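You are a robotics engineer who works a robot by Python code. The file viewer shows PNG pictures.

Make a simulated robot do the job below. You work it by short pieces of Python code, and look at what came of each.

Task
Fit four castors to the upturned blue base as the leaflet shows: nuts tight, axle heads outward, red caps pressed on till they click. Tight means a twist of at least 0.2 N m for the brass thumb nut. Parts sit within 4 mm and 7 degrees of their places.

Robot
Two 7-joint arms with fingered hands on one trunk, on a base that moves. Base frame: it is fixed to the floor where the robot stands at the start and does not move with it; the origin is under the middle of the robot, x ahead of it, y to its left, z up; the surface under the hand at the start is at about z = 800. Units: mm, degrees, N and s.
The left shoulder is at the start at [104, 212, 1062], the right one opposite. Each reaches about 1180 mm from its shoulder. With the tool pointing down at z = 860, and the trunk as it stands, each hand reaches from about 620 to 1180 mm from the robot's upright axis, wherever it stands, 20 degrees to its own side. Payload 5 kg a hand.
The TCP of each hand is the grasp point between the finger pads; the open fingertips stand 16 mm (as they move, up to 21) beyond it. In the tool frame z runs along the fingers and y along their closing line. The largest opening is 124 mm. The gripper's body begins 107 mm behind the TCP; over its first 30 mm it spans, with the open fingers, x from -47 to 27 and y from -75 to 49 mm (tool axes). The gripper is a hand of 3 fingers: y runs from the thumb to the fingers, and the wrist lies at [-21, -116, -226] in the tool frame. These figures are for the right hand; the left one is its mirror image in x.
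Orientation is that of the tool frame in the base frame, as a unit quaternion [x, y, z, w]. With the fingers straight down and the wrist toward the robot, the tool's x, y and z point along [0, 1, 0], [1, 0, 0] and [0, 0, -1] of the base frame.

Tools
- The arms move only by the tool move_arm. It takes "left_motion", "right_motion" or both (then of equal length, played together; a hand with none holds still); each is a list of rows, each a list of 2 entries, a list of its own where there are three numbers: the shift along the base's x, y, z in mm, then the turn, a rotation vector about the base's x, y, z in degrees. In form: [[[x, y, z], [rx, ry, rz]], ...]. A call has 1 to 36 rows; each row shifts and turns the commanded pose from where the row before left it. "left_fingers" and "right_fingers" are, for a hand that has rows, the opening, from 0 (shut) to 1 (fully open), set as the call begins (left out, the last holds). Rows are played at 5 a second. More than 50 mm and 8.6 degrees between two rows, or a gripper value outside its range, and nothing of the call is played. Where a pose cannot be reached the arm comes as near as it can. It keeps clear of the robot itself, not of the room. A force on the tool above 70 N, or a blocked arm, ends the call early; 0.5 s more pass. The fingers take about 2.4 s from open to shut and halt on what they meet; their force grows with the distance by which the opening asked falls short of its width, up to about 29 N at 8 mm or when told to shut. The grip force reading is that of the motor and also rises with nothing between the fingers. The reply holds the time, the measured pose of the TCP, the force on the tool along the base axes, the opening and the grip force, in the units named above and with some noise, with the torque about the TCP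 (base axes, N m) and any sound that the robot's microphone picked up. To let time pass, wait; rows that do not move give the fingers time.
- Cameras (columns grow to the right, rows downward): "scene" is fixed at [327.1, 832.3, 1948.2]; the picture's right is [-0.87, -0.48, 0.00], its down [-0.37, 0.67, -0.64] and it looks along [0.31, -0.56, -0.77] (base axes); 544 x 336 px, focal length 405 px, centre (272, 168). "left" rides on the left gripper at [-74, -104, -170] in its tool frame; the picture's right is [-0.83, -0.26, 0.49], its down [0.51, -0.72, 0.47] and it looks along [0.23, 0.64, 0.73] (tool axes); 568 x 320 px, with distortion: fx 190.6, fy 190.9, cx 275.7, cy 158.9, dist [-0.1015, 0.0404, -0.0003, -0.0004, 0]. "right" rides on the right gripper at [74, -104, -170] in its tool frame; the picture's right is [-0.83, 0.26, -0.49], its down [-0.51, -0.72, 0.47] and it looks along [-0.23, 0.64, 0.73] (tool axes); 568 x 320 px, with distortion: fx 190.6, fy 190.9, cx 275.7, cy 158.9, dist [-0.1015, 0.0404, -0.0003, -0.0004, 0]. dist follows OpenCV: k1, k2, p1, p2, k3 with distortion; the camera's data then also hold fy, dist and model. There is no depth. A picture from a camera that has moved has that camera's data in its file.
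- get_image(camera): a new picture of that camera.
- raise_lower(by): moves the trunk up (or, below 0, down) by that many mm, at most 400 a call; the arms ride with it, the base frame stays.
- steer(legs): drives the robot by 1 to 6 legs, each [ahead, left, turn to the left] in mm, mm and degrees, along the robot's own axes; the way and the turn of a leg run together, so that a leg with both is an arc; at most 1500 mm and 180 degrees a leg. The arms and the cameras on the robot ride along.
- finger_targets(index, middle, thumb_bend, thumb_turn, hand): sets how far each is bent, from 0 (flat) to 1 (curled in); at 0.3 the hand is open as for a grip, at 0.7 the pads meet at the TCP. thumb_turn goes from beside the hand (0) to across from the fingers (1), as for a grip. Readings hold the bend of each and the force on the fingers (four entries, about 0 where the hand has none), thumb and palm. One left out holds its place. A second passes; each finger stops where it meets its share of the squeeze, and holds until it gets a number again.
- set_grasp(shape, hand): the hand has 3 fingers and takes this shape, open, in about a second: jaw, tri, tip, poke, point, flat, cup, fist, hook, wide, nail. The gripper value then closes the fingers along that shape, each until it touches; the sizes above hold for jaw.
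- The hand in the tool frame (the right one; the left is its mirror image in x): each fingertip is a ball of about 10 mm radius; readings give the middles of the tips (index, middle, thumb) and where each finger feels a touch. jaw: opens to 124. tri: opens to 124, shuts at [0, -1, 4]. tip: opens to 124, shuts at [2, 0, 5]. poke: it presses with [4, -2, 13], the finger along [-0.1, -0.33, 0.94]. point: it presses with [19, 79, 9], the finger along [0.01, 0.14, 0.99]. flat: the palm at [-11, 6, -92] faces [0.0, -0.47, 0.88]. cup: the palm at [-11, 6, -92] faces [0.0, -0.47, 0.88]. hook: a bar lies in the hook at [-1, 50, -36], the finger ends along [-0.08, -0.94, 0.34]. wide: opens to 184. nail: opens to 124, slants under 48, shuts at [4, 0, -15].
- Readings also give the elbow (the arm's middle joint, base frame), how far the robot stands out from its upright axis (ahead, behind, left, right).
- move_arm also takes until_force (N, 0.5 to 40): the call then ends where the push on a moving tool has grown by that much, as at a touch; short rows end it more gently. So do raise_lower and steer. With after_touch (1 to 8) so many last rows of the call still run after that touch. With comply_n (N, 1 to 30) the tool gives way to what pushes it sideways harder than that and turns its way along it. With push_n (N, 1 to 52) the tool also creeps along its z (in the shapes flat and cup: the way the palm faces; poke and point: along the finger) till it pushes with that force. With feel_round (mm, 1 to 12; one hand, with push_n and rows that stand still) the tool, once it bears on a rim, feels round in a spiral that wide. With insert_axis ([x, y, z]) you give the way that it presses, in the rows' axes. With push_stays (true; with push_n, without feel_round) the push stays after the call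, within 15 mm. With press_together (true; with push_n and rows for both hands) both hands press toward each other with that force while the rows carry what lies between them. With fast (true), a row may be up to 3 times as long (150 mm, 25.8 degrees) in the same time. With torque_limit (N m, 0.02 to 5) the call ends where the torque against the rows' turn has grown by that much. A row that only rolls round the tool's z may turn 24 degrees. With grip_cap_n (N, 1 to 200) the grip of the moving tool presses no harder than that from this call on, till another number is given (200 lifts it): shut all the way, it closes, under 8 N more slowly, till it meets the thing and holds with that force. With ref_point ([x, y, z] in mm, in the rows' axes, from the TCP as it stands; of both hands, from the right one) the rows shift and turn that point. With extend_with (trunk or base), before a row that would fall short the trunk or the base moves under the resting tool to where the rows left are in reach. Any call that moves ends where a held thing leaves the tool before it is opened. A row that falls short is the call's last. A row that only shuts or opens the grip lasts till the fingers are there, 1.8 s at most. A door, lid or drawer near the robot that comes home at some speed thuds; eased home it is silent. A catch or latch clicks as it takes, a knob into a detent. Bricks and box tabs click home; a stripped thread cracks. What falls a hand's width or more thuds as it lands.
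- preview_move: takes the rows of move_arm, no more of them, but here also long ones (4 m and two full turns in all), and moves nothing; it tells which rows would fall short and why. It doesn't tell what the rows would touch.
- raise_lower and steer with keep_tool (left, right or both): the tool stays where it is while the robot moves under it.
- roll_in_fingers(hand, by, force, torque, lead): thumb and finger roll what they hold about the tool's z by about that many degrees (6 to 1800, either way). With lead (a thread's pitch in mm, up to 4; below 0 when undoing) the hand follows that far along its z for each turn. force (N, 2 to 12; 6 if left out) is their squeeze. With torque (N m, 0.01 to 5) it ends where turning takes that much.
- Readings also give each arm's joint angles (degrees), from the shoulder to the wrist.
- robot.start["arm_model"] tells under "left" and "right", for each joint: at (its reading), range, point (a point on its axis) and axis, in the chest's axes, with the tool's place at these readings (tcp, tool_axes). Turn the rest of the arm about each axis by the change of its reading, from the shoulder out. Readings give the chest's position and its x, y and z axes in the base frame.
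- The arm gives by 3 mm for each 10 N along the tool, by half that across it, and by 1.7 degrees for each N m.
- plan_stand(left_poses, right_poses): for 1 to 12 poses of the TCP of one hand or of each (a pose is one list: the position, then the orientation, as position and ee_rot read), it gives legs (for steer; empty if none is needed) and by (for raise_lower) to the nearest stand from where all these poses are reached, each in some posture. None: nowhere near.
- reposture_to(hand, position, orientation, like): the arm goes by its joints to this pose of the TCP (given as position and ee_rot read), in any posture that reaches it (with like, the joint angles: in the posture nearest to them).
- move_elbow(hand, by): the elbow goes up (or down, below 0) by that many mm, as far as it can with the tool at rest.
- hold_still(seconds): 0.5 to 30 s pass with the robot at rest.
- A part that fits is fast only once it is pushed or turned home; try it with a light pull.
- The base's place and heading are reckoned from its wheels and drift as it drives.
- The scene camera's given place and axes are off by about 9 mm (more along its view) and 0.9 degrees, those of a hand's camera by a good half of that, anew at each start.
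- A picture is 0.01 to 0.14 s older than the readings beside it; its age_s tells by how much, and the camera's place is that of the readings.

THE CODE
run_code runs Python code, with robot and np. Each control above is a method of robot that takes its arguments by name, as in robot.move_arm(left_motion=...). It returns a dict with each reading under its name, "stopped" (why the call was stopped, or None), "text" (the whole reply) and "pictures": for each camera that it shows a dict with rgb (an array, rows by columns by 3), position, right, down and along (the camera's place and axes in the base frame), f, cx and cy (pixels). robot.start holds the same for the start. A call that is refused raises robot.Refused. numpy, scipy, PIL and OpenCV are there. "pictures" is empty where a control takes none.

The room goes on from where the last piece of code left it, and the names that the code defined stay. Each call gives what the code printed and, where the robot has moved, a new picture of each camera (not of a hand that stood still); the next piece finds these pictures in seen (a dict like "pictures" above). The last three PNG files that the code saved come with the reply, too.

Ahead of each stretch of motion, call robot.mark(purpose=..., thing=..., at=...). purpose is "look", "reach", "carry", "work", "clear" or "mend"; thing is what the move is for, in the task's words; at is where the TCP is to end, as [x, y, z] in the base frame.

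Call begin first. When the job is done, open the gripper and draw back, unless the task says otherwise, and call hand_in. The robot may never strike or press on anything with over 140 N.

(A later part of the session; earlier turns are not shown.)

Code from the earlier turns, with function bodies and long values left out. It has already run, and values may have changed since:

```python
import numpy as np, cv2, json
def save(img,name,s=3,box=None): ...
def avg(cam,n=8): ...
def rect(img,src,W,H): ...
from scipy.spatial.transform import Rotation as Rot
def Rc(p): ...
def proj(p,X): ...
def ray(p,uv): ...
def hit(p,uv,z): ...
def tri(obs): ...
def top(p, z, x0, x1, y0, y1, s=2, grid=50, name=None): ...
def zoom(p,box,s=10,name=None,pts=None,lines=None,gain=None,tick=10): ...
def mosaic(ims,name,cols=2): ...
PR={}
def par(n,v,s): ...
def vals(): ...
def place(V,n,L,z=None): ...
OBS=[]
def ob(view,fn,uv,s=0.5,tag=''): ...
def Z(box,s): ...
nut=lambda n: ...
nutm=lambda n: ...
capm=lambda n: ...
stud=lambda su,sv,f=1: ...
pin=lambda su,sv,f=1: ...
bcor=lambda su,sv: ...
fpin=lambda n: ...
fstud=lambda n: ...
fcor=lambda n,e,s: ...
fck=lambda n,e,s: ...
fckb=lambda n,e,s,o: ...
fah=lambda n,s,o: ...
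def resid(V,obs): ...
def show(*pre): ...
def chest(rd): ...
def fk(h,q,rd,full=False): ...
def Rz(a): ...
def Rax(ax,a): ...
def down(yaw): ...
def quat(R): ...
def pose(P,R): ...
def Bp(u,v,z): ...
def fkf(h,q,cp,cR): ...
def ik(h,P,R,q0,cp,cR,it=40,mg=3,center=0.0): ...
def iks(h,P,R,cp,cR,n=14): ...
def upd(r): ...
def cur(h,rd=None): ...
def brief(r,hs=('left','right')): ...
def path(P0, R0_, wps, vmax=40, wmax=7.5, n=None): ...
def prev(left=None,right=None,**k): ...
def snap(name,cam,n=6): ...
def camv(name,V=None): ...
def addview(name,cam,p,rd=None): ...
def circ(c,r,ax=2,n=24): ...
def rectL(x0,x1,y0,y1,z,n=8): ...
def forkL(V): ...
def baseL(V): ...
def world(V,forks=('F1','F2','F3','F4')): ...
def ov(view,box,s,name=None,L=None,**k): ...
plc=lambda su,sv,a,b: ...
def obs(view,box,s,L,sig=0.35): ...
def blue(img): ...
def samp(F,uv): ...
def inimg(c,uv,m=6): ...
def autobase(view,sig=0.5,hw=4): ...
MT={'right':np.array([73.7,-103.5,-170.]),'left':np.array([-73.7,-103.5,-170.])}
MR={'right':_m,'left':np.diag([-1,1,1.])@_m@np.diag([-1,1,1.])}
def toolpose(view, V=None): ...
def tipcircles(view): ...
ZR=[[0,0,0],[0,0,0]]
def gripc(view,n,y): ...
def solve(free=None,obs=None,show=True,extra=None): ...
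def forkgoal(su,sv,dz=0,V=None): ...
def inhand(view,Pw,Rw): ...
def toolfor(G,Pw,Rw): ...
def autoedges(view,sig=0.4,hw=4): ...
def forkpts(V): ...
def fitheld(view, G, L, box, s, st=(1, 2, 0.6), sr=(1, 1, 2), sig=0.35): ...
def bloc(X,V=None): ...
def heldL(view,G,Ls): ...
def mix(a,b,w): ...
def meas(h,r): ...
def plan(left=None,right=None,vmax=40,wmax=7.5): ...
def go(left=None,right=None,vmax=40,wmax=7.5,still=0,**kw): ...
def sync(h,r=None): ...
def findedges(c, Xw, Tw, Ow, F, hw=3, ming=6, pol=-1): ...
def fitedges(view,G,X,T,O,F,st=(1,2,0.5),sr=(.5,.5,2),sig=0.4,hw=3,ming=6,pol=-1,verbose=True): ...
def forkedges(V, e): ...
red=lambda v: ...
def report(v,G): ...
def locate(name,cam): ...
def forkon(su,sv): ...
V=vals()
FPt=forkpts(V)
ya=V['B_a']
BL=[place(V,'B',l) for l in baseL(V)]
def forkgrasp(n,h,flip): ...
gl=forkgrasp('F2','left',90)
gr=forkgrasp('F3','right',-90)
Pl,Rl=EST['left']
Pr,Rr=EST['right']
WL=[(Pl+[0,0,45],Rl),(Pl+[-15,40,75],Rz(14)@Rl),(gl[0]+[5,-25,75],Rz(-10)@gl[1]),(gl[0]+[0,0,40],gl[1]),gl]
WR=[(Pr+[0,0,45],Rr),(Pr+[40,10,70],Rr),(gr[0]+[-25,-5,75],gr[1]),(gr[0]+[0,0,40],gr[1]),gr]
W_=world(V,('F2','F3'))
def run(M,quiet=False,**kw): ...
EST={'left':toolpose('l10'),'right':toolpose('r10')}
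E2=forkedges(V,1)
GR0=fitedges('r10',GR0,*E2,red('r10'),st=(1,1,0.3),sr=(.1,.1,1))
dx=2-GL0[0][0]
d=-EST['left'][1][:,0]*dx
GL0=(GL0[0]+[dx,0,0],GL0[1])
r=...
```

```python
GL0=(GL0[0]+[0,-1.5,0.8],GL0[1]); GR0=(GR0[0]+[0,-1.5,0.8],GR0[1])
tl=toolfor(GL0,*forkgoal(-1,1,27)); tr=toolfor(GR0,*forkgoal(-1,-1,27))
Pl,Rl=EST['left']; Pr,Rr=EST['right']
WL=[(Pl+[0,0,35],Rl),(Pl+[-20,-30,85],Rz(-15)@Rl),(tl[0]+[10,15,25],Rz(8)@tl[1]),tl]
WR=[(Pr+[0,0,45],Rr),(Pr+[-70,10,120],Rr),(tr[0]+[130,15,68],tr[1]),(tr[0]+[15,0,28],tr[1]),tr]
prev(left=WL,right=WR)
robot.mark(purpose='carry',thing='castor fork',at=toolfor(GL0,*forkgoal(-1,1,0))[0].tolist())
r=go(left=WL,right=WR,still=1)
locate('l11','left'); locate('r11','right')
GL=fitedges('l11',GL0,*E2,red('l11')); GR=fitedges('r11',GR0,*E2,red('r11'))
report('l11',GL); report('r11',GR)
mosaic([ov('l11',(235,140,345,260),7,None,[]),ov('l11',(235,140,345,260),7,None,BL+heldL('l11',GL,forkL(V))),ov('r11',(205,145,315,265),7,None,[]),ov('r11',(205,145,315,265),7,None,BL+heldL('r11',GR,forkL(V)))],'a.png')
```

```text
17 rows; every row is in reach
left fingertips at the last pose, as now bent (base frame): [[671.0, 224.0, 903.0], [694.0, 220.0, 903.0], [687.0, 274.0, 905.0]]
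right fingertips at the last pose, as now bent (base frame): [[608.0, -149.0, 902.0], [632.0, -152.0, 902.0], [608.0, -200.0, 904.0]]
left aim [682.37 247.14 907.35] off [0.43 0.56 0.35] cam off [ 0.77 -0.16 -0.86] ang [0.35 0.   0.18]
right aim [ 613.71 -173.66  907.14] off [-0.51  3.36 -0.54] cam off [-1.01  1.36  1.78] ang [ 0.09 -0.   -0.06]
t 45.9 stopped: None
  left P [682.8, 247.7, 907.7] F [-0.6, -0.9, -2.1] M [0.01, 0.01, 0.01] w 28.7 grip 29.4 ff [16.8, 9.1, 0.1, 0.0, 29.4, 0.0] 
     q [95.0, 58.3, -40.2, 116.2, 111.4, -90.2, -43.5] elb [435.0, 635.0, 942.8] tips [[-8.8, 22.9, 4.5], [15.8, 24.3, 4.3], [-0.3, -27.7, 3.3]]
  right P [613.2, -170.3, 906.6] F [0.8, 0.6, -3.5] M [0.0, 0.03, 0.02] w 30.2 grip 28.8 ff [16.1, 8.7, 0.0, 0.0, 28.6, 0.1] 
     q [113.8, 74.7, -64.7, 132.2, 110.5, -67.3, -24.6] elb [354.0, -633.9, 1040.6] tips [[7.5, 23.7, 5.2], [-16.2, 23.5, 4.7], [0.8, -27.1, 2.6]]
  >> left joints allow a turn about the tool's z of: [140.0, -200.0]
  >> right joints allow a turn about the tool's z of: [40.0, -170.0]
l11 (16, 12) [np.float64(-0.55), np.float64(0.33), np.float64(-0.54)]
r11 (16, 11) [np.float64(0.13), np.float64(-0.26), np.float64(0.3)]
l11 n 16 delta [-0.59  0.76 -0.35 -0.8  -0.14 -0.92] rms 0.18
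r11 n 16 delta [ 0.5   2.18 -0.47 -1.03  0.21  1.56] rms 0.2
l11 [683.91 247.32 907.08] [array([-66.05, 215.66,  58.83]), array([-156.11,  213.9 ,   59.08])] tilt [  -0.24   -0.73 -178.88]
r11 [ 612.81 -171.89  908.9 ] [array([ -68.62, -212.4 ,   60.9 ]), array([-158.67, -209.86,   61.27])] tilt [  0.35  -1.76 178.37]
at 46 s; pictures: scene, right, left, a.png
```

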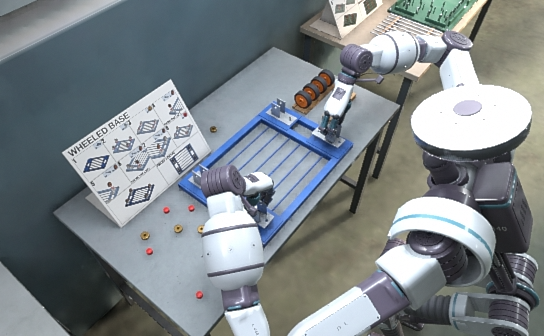

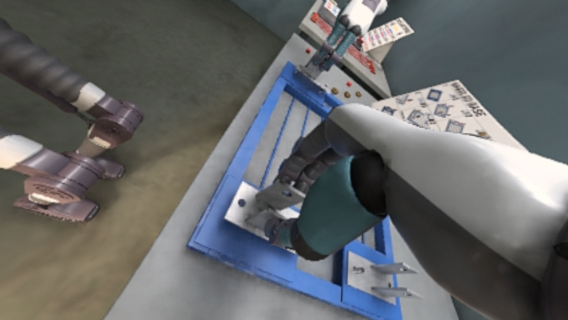

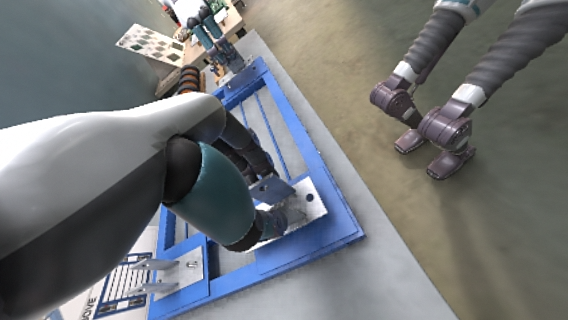

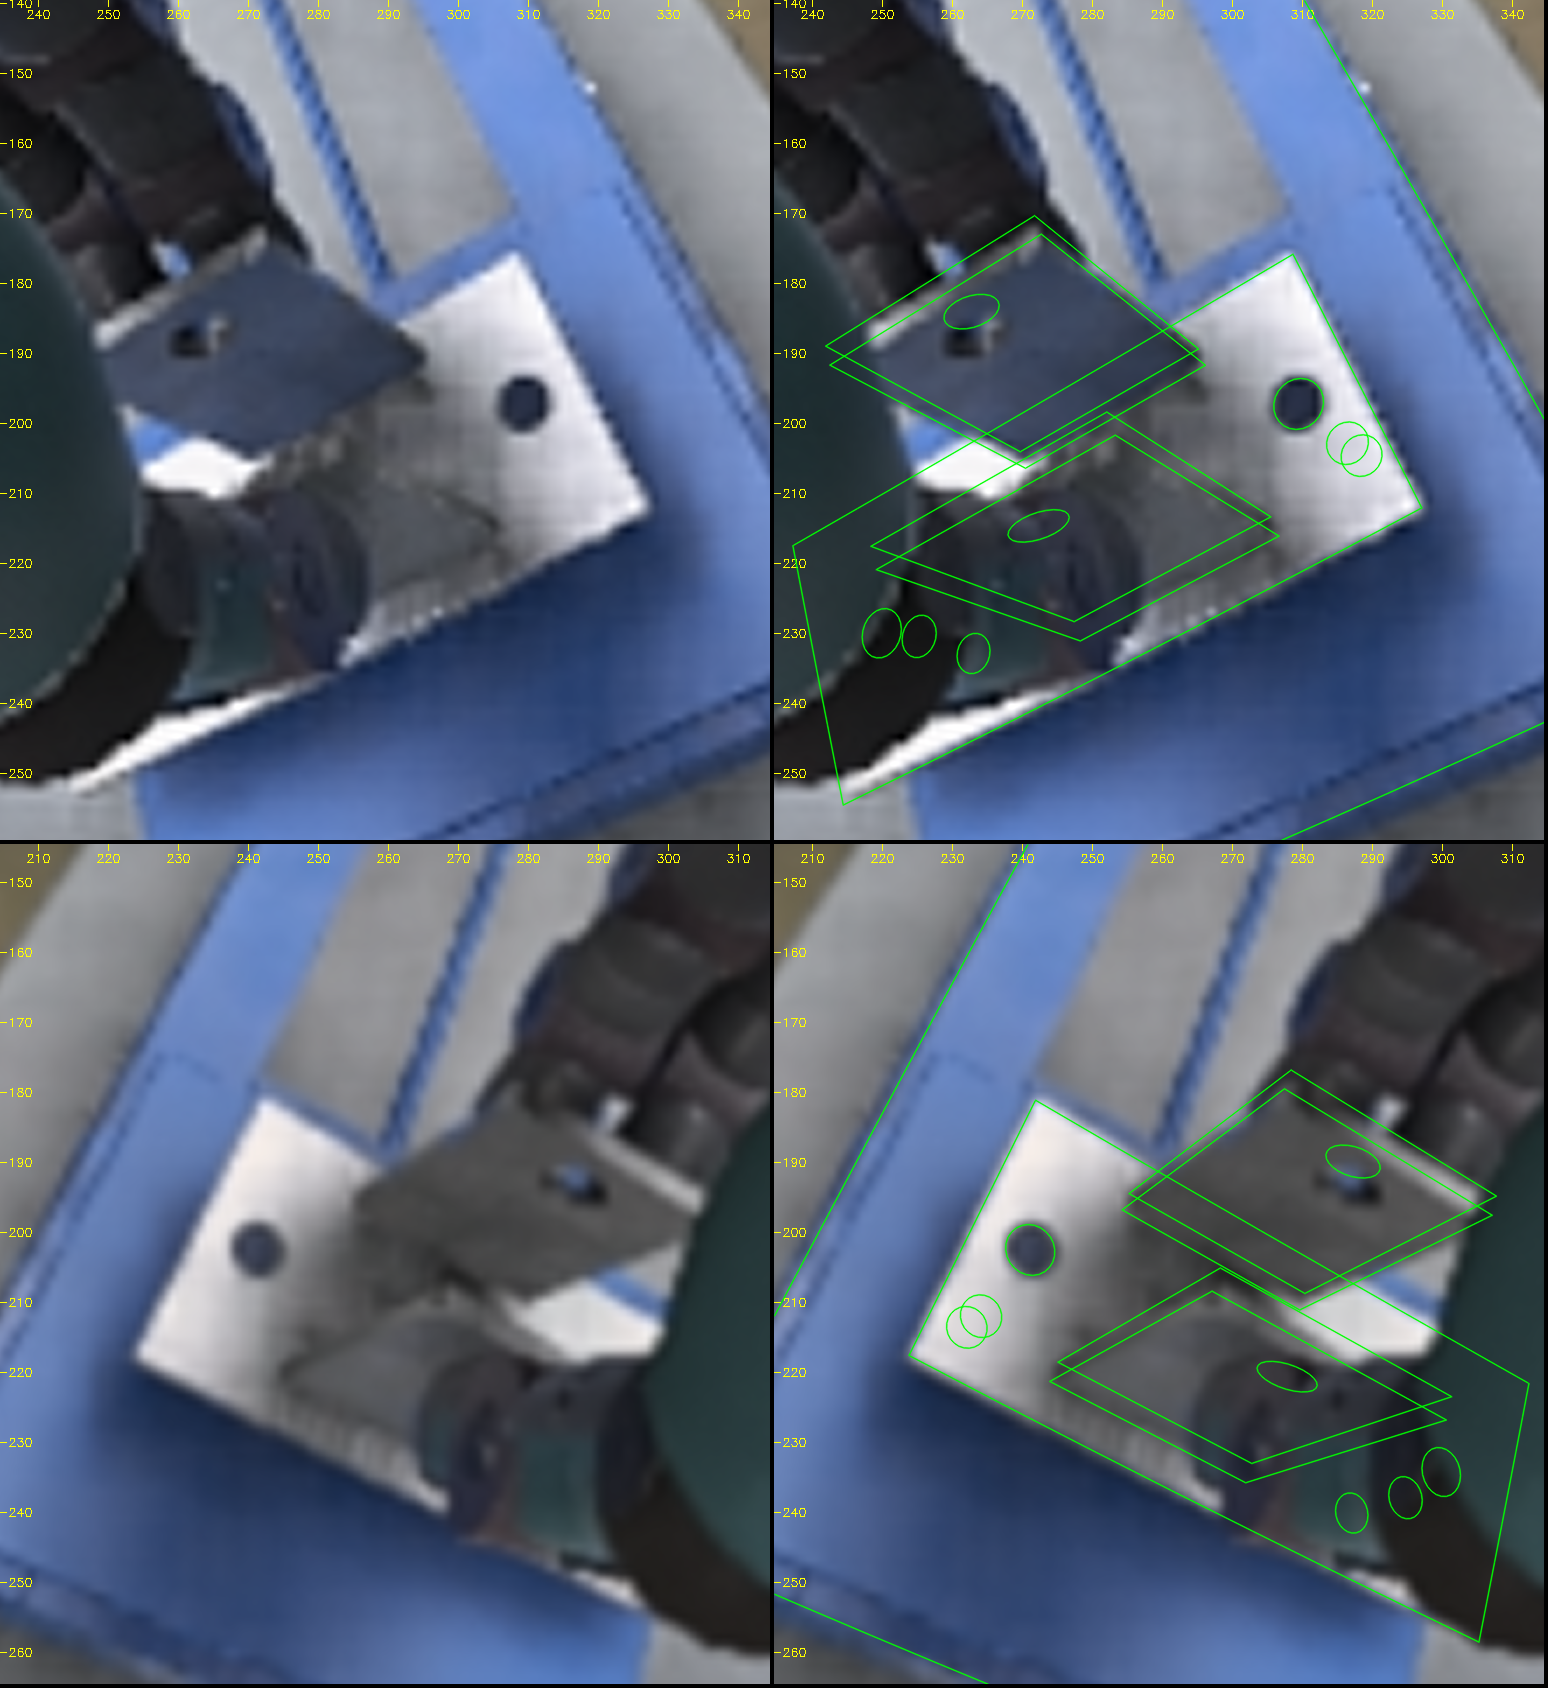

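```python
def forkedges2(V,G,h):
    X,T,O=[list(a) for a in forkedges(V,1)]; s=np.sign((G[1].T@(MT[h]-G[0]))[1]); z=V['FT']; w=V['FW']
    for x in list(np.linspace(-68,-40,7))+[20,14,8]:
        X.append([x,s*w,z]);T.append([x+1,s*w,z]);O.append([x,s*(w+1),z])
    return np.array(X),np.array(T),np.array(O)
EL=forkedges2(V,GL0,'left'); ER=forkedges2(V,GR0,'right')
GL=fitedges('l11',GL0,*EL,red('l11'),sr=(1,.7,2),ming=4); GR=fitedges('r11',GR0,*ER,red('r11'),sr=(1,.7,2),ming=4)
def report(v,G):
    P,R=toolpose(v); M=Rz(-ya)@R@G[1]
    if M[0,0]<0: M=M@Rz(180)
    print(v,P,[bloc(P+R@(G[0]+G[1]@np.array(FPt[k]))) for k in 'sp'],'tilt',np.degrees(Rot.from_matrix(M).as_rotvec()))
report('l11',GL); report('r11',GR)
mosaic([ov('l11',(235,160,335,265),8,None,heldL('l11',GL,forkL(V))),ov('r11',(215,165,315,270),8,None,heldL('r11',GR,forkL(V)))],'a.png')
mosaic([ov('l11',(170,170,380,320),4,None,[]),ov('r11',(175,170,385,320),4,None,[])],'b.png')
zoom(camv('l10'),(380,0,568,110),7,'c.png',lines=[proj(camv('l10'),forkon(1,1)(l,V)) for l in forkL(V)]+[proj(camv('l10'),l) for l in BL]);
```

```text
l11 n 26 delta [-0.55  1.24 -0.2  -2.45  0.04 -0.18] rms 0.26
r11 n 24 delta [ 0.47  2.19 -0.28 -2.62  0.35  1.68] rms 0.17
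l11 [683.91 247.32 907.08] [array([-66.01, 214.55,  58.86]), array([-156.09,  213.95,   58.83])] tilt [-2.12 -0.03  0.38]
r11 [ 612.81 -171.89  908.9 ] [array([ -68.59, -212.62,   60.53]), array([-158.63, -209.9 ,   61.18])] tilt [ 2.72  0.37 -1.74]
at 46 s; pictures: a.png, b.png, c.png
```

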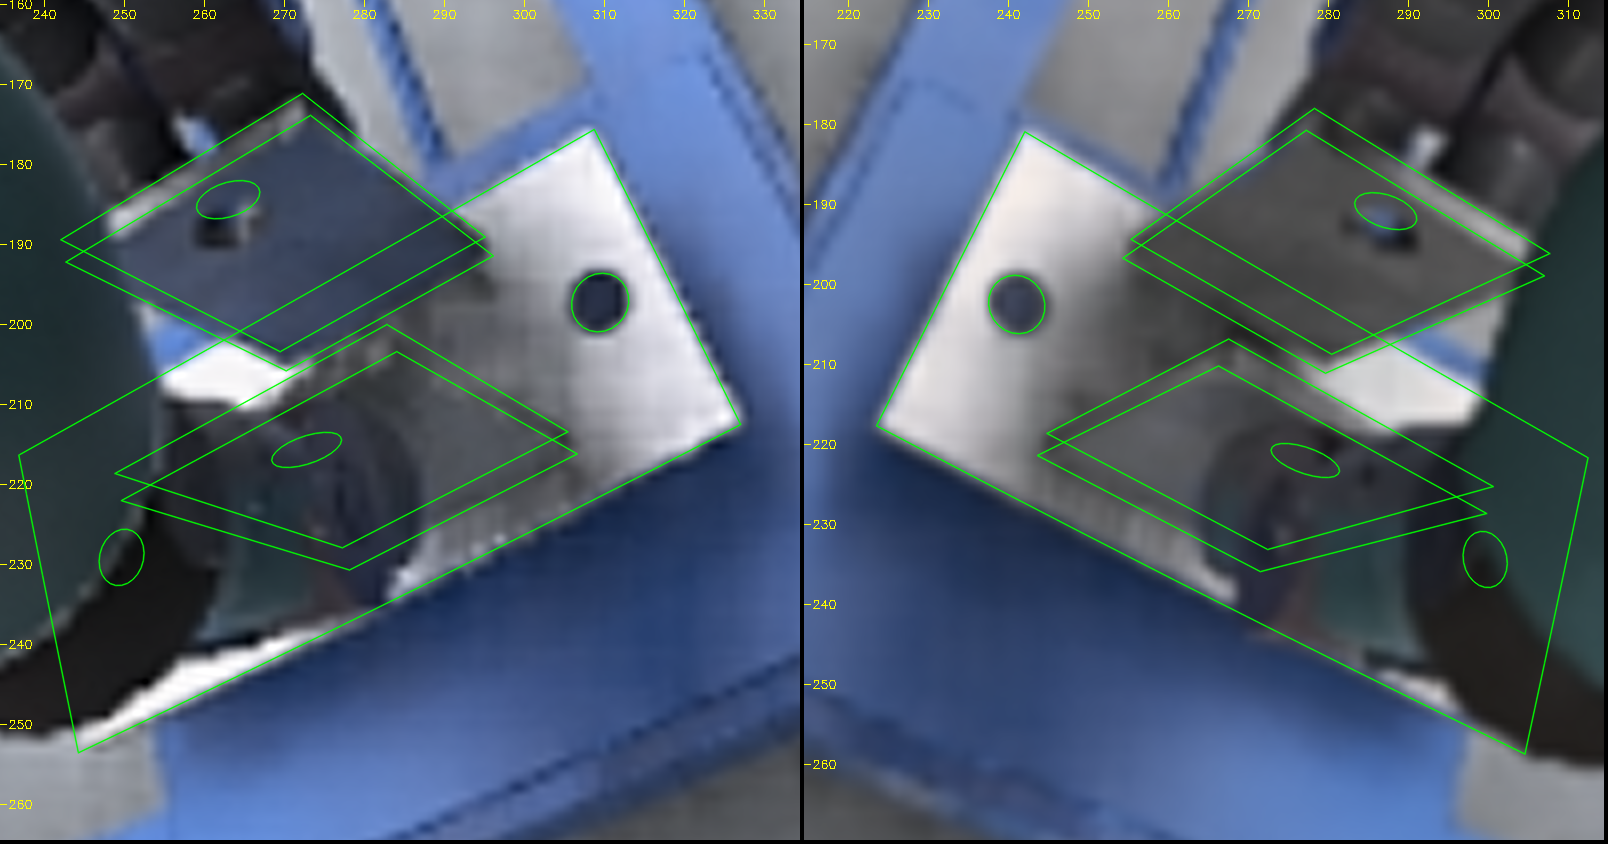

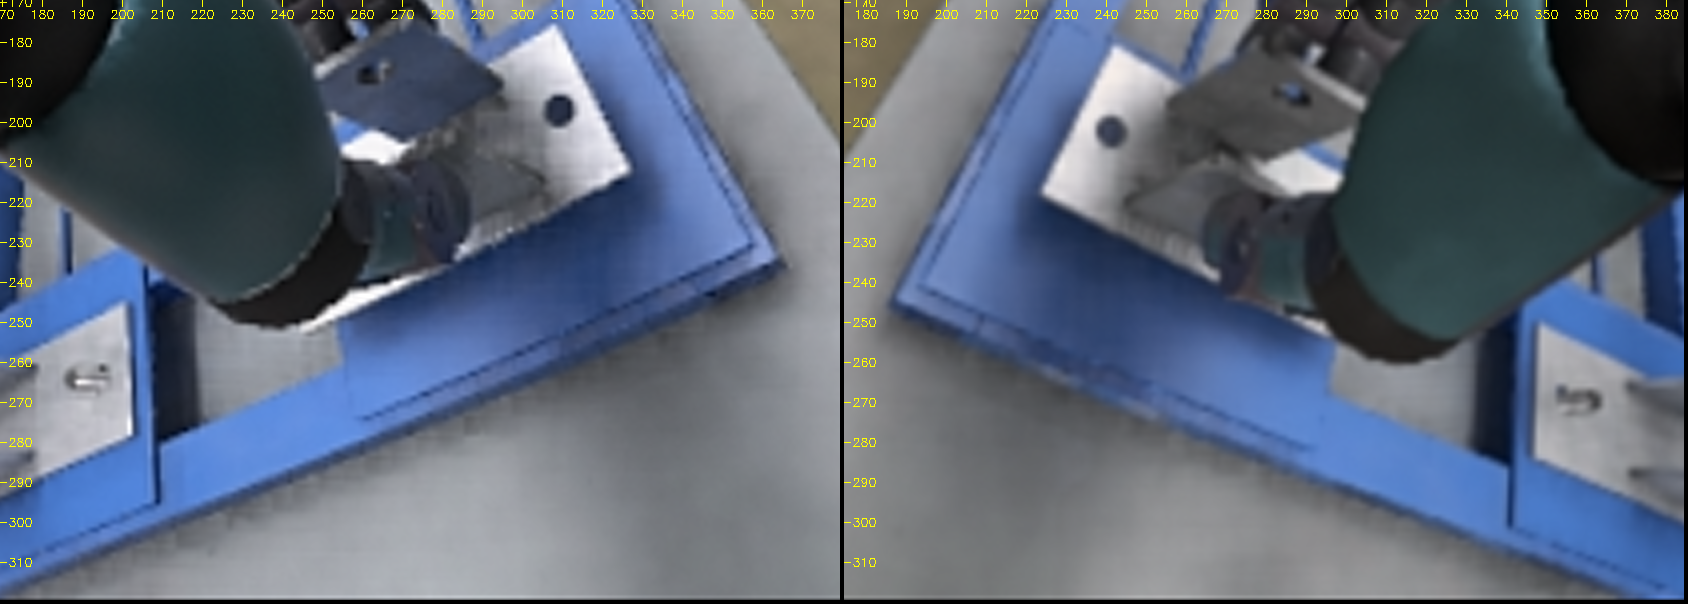

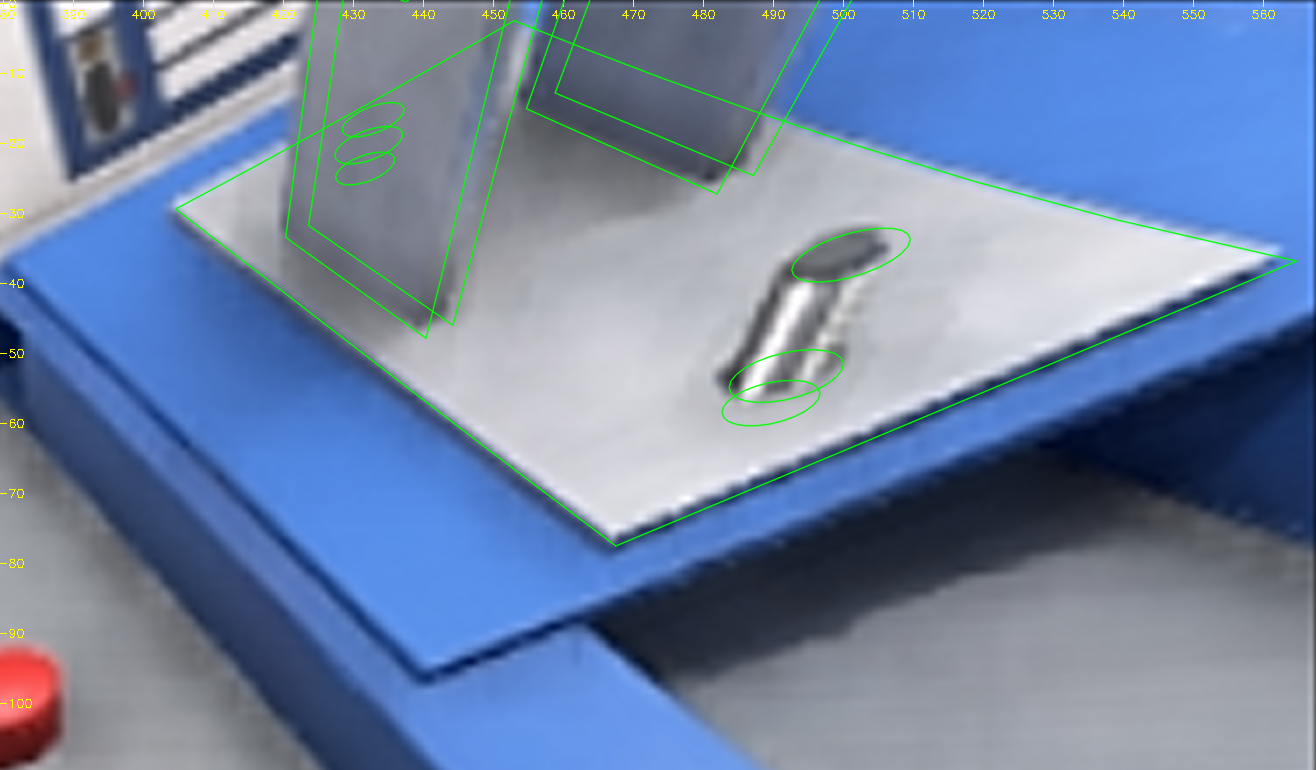

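```python
obs('l11',(170,170),4,[(plc(-1,1,1,1),(755,243),'pl'),(bcor(-1,1),(787,261),'bc'),(plc(-1,1,0,1),(360,419),'pl'),(plc(1,1,0,1),(156,502),'pl')],0.5)
obs('r11',(175,170),4,[(plc(-1,-1,1,1),(76,288),'pl'),(bcor(-1,-1),(47,301),'bc'),(plc(1,-1,0,1),(667,525),'pl')],0.5)
solve(free=lambda k:k.startswith(('vl11_','vr11_')),obs=[o for o in OBS if o[0] in('l11','r11')])
report('l11',GL); report('r11',GR)
EST={'left':toolpose('l11'),'right':toolpose('r11')}
r=go(left=[toolfor(GL,*forkgoal(-1,1,23))],right=[toolfor(GR,*forkgoal(-1,-1,23))],vmax=3,wmax=1.2,still=1)
locate('l12','left'); locate('r12','right')
GL=fitedges('l12',GL,*EL,red('l12'),st=(.5,.7,.3),sr=(.5,.3,1),ming=4); GR=fitedges('r12',GR,*ER,red('r12'),st=(.5,.7,.3),sr=(.5,.3,1),ming=4)
report('l12',GL); report('r12',GR)
```

```text
cost 22.6 n 69 extra []
big l11 bc [-2.19 -1.07]
l11 [684.19 247.17 907.08] [array([-65.71, 214.43,  58.87]), array([-155.79,  213.86,   58.83])] tilt [-2.11 -0.03  0.36]
r11 [ 612.97 -171.63  908.82] [array([ -68.48, -212.34,   60.45]), array([-158.51, -209.61,   61.09])] tilt [ 2.73  0.37 -1.75]
left aim [682.83 246.35 903.13] off [-1.83 -1.05 -0.03] cam off [-1.48 -0.09 -0.02] ang [-0.41  0.09  0.14]
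right aim [ 613.85 -173.84  902.82] off [ 0.05 -1.36 -1.02] cam off [ 0.05 -1.73 -2.18] ang [-0.14  0.03 -0.01]
t 47.5 stopped: None
  left P [681.0, 245.3, 903.1] F [0.1, -0.8, -2.2] M [-0.01, 0.01, -0.02] w 28.4 grip 29.0 ff [17.4, 8.7, 0.0, 0.0, 29.8, 0.0] 
     q [95.5, 57.9, -40.9, 116.9, 110.2, -91.0, -42.7] elb [439.9, 634.6, 942.0] tips [[-8.8, 22.9, 4.5], [15.8, 24.3, 4.3], [-1.2, -27.1, 2.6]]
  right P [613.9, -175.2, 901.8] F [0.6, -0.1, -3.0] M [-0.01, 0.03, 0.07] w 30.1 grip 28.6 ff [15.5, 10.0, 0.1, 0.0, 29.4, 0.0] 
     q [114.1, 73.4, -65.1, 131.8, 109.2, -70.1, -25.0] elb [363.9, -631.1, 1039.9] tips [[7.5, 23.7, 5.2], [-16.2, 23.5, 4.7], [-1.1, -26.9, 3.7]]
  >> left joints allow a turn about the tool's z of: [140.0, -200.0]
  >> right joints allow a turn about the tool's z of: [40.0, -170.0]
l12 (11, 12) [np.float64(-0.56), np.float64(-0.67), np.float64(-0.15)]
r12 (17, 11) [np.float64(0.71), np.float64(0.1), np.float64(-0.18)]
l12 n 26 delta [-0.3  -0.03 -0.03 -0.23 -0.02 -1.14] rms 0.19
r12 n 24 delta [-0.33 -0.3  -0.07 -0.29  0.06 -0.81] rms 0.24
l12 [681.39 245.57 903.9 ] [array([-68.54, 214.55,  55.72]), array([-158.59,  212.56,   55.69])] tilt [-0.69 -0.02  1.27]
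r12 [ 614.67 -175.66  901.15] [array([ -65.47, -215.85,   53.25]), array([-155.54, -217.04,   53.38])] tilt [0.15 0.08 0.76]
at 48 s; pictures: scene, right, left
```

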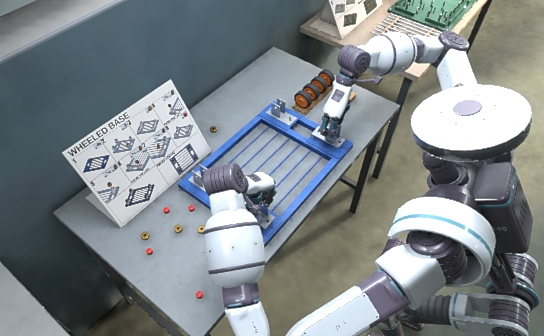

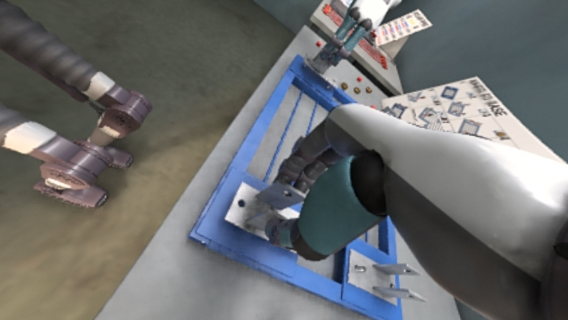

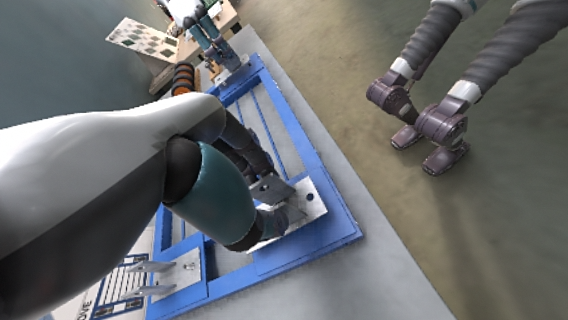

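```python
EST={'left':toolpose('l12'),'right':toolpose('r12')}
robot.mark(purpose='carry',thing='castor fork',at=toolfor(GL,*forkgoal(-1,1,0))[0].tolist())
r=go(left=[toolfor(GL,*forkgoal(-1,1,21.5)),toolfor(GL,*forkgoal(-1,1,-5))],vmax=2.5,wmax=0.8,until_force=9,still=2)
print('goal',toolfor(GL,*forkgoal(-1,1,0))[0])
robot.mark(purpose='carry',thing='castor fork',at=toolfor(GR,*forkgoal(-1,-1,0))[0].tolist())
r=go(right=[toolfor(GR,*forkgoal(-1,-1,20.7)),toolfor(GR,*forkgoal(-1,-1,-5))],vmax=2.5,wmax=0.8,until_force=9,still=2)
print('goal',toolfor(GR,*forkgoal(-1,-1,0))[0])
locate('l13','left'); locate('r13','right')
GL=fitedges('l13',GL,*EL,red('l13'),st=(.5,.7,.3),sr=(.7,.7,1),ming=4); GR=fitedges('r13',GR,*ER,red('r13'),st=(.5,.7,.3),sr=(.7,.7,1),ming=4)
report('l13',GL); report('r13',GR)
mosaic([ov('l13',(235,160,335,265),7,None,[]),ov('l13',(235,160,335,265),7,None,BL+heldL('l13',GL,forkL(V))),ov('r13',(215,165,315,270),7,None,[]),ov('r13',(215,165,315,270),7,None,BL+heldL('r13',GR,forkL(V)))],'a.png')
```

```text
left aim [683.08 246.11 875.09] off [0.42 0.09 6.11] cam off [-0.59 -0.25  5.19] ang [ 0.46  0.05 -0.12]
t 51.1 stopped: stopped in row 15 (left hand): the force on the tool changed by as much as was asked; the commanded pose now lies on the row's line, as far along as the tool got
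  left P [683.5, 246.2, 881.2] F [-0.7, 0.1, -0.7] M [-0.05, -0.01, -0.01] w 28.1 grip 29.3 ff [17.2, 10.5, 0.0, 0.0, 33.0, 0.1] 
     q [94.0, 57.6, -41.6, 116.8, 108.4, -91.1, -44.7] elb [439.9, 633.0, 931.2] tips [[-8.1, 25.0, 4.7], [15.8, 24.3, 4.3], [-0.2, -27.4, 3.3]]
  >> left joints allow a turn about the tool's z of: [140.0, -190.0]
  >> stopped in row 15 (left hand): the force on the tool changed by as much as was asked; the commanded pose now lies on the row's line, as far along as the tool got
goal [683.08 246.11 880.09]
right aim [ 613.55 -173.25  874.72] off [-0.55  0.85  6.58] cam off [-0.56 -0.28  6.96] ang [0.04 0.09 0.14]
t 54.4 stopped: stopped in row 14 (right hand): the force on the tool changed by as much as was asked; the commanded pose now lies on the row's line, as far along as the tool got
  right P [613.0, -172.4, 881.3] F [0.5, -0.6, -1.1] M [-0.03, 0.01, -0.02] w 29.6 grip 29.0 ff [16.1, 9.7, 0.0, 0.1, 31.8, 0.1] 
     q [112.1, 73.5, -65.7, 132.5, 106.8, -68.4, -24.6] elb [360.6, -631.7, 1031.7] tips [[9.9, 23.0, 5.2], [-15.7, 23.5, 3.5], [0.6, -27.6, 3.6]]
  >> right joints allow a turn about the tool's z of: [40.0, -170.0]
  >> stopped in row 14 (right hand): the force on the tool changed by as much as was asked; the commanded pose now lies on the row's line, as far along as the tool got
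goal [ 613.55 -173.25  879.72]
l13 (11, 12) [np.float64(-0.53), np.float64(0.37), np.float64(-0.89)]
r13 (14, 11) [np.float64(0.53), np.float64(-0.18), np.float64(0.11)]
l13 n 26 delta [ 1.08 -0.11  0.01  0.27  0.15  0.54] rms 0.19
r13 n 23 delta [ 0.76 -0.19  0.08  0.33 -0.07  0.38] rms 0.17
l13 [682.85 246.51 881.11] [array([-66.23, 214.65,  32.95]), array([-156.3 ,  215.61,   32.92])] tilt [ 0.68 -0.03 -0.61]
r13 [ 613.5  -173.21  882.  ] [array([ -67.8 , -214.93,   34.13]), array([-157.88, -214.51,   34.1 ])] tilt [-0.28 -0.02 -0.27]
at 54 s; pictures: scene, right, left, a.png
```

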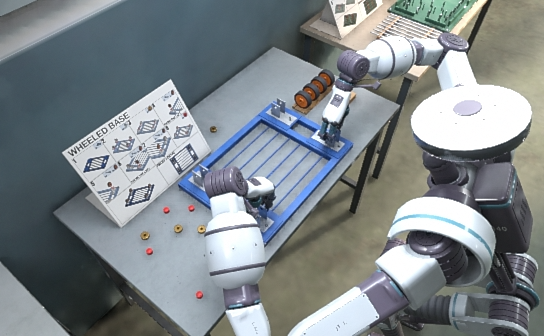

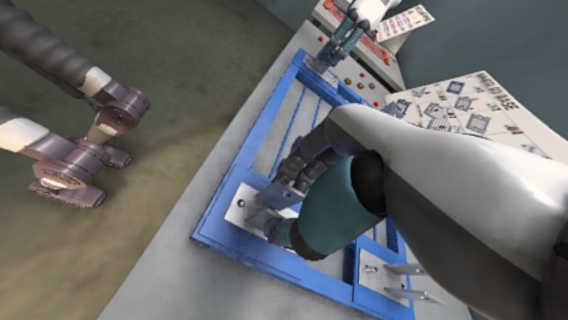

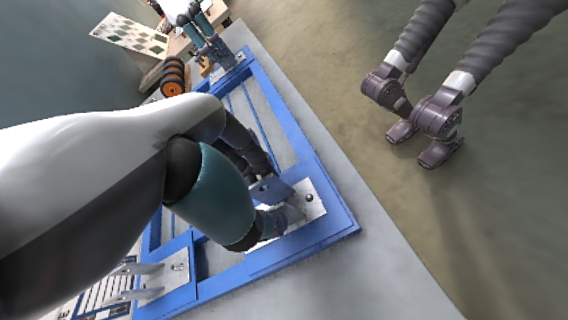

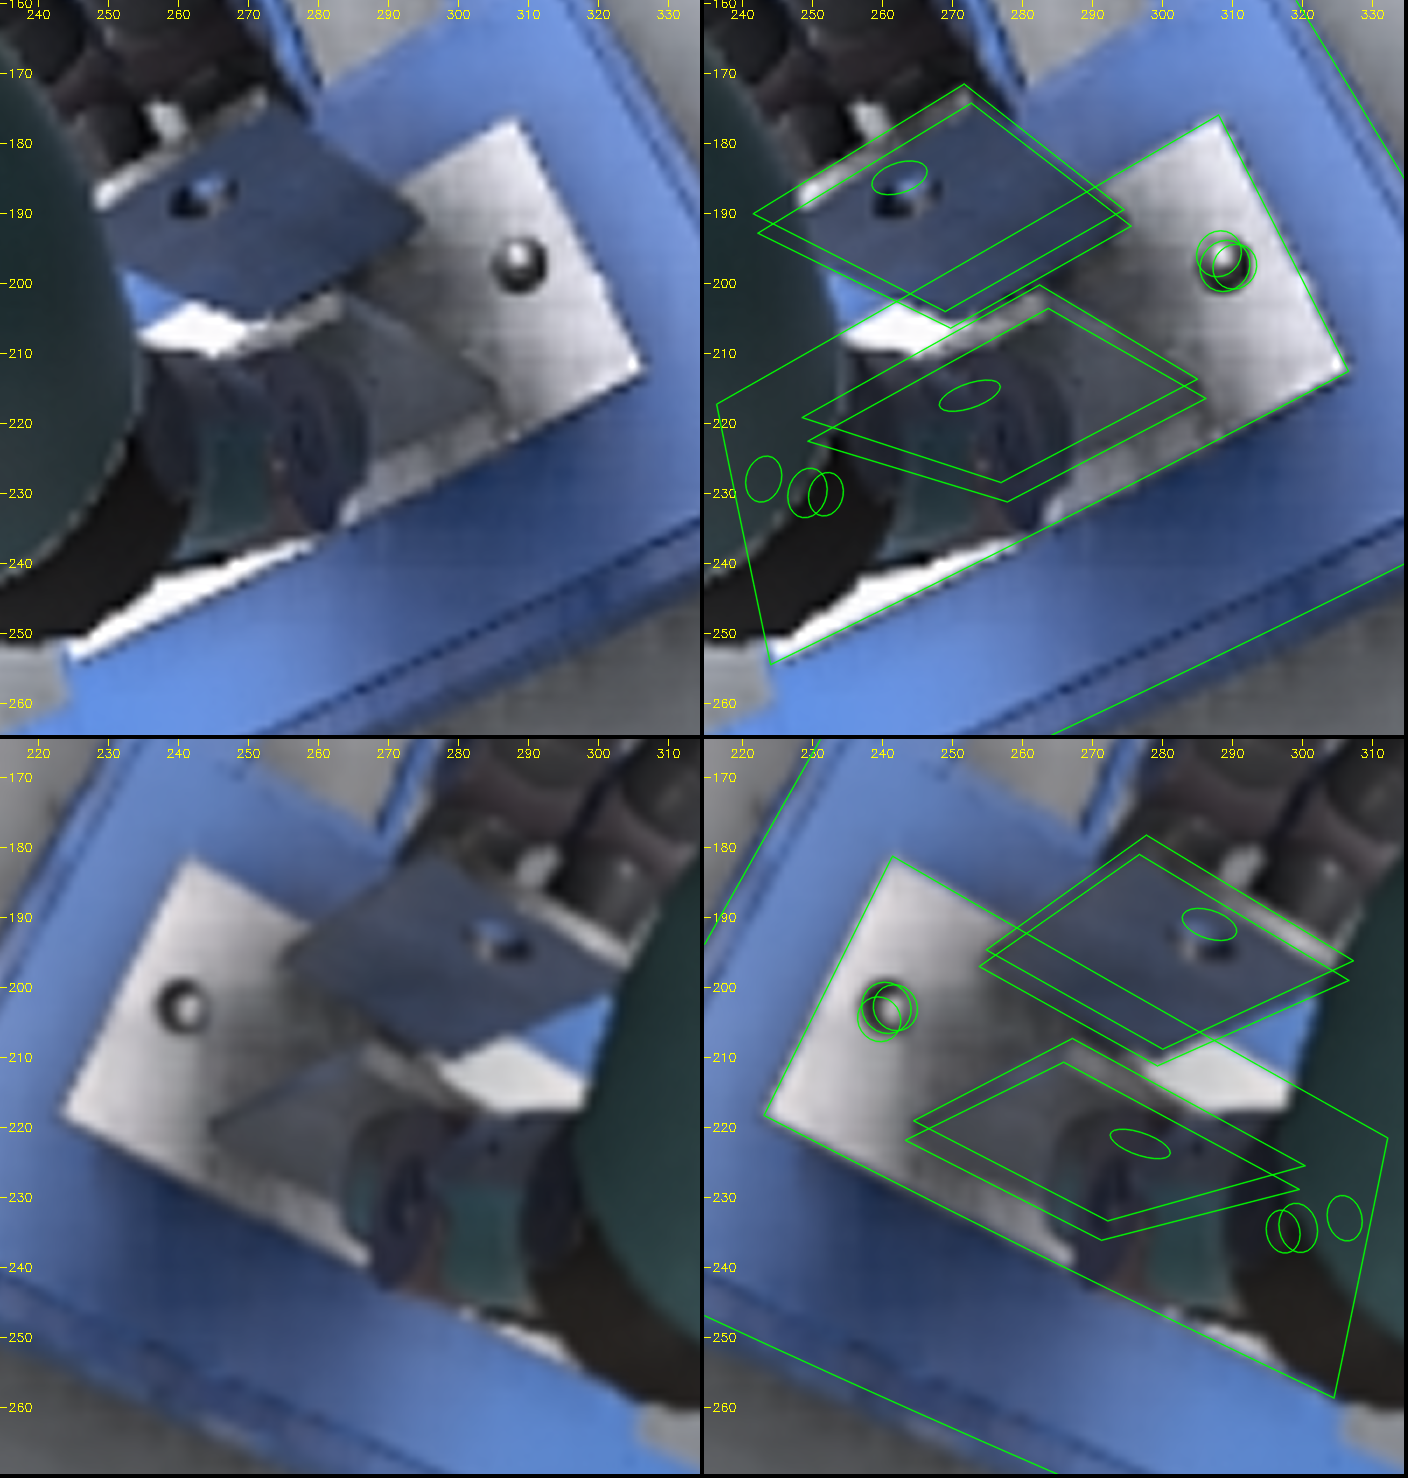

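```python
EST={'left':toolpose('l13'),'right':toolpose('r13')}
robot.mark(purpose='clear',thing='castor fork',at=(EST['left'][0]+[0,0,75]).tolist())
up=lambda zs:[[[0,0,z],[0,0,0]] for z in zs]
rows=[ZR]*5+up([5,14,22,22,12])
r=run({'left_motion':rows,'right_motion':rows},left_fingers=0.52,right_fingers=0.52)
robot.mark(purpose='reach',thing='brass thumb nut',at=[V['N1_x'],V['N1_y'],821])
r=upd(robot.set_grasp(shape='tip',hand='left')); r=upd(robot.set_grasp(shape='tip',hand='right')); brief(r); print(r['left_bend'])
locate('l14','left'); locate('r14','right'); addview('s14','scene',avg('scene',8))
zoom(camv('l10'),(240,70,410,190),9,'a.png')
zoom(camv('r10'),(225,105,285,155),12,'b.png');
```

```text
left aim [682.85 246.51 956.11] off [ 1.65 -0.91  1.89] cam off [ 2.06 -0.25  0.38] ang [-0.02 -0.01 -0.01]
right aim [ 613.5  -173.21  957.  ] off [-1.3  -1.19 -3.4 ] cam off [-0.61 -0.04 -1.03] ang [0.17 0.02 0.03]
t 58.1 stopped: None
  left P [684.5, 245.6, 958.0] F [1.0, -0.3, 0.0] M [0.0, 0.01, 0.01] w 63.1 grip 0.0 ff [0.0, 0.0, 0.0, 0.0, 0.1, 0.0] 
     q [100.9, 55.1, -39.4, 114.8, 112.8, -96.8, -39.9] elb [466.1, 623.3, 958.4] tips [[-8.1, 42.2, 5.0], [15.2, 41.9, 4.4], [0.4, -42.8, 2.9]]
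  right P [612.2, -174.4, 953.6] F [0.2, 0.3, -0.5] M [0.02, 0.01, -0.01] w 63.7 grip 0.0 ff [0.1, 0.1, 0.1, 0.0, 0.1, 0.0] 
     q [117.0, 71.6, -60.2, 130.5, 113.0, -75.0, -21.7] elb [375.5, -626.0, 1049.5] tips [[8.5, 42.4, 4.6], [-15.5, 42.4, 4.1], [0.4, -43.0, 3.5]]
  >> left joints allow a turn about the tool's z of: [140.0, -200.0]
  >> right joints allow a turn about the tool's z of: [50.0, -170.0]
t 60.0 stopped: None
  left P [684.5, 245.6, 957.8] F [-1.1, -0.1, -0.5] M [-0.02, -0.02, 0.02] w 119.1 grip 0.0 ff [0.1, 0.0, 0.1, 0.1, 0.1, 0.0] 
     q [100.9, 55.1, -39.4, 114.8, 112.8, -96.8, -39.9] elb [466.1, 623.3, 958.4] tips [[-0.8, 67.2, 3.6], [12.7, -3.8, -57.5], [-0.4, -72.0, 2.1]]
  right P [612.1, -174.5, 953.3] F [-0.4, 0.6, 0.5] M [0.0, -0.03, 0.03] w 110.1 grip 0.0 ff [0.0, 0.1, 0.1, 0.0, 0.0, 0.0] 
     q [117.0, 71.6, -60.2, 130.5, 113.0, -75.0, -21.7] elb [375.5, -626.0, 1049.5] tips [[0.4, 70.4, 2.4], [-14.1, -3.8, -53.9], [-0.2, -73.0, 1.3]]
[0.32, 0.93, 0.3, 0.97]
l14 (16, 12) [np.float64(0.11), np.float64(-0.41), np.float64(-0.44)]
r14 (17, 10) [np.float64(-0.09), np.float64(0.55), np.float64(-0.12)]
at 62 s; pictures: scene, right, left, a.png, b.png
```

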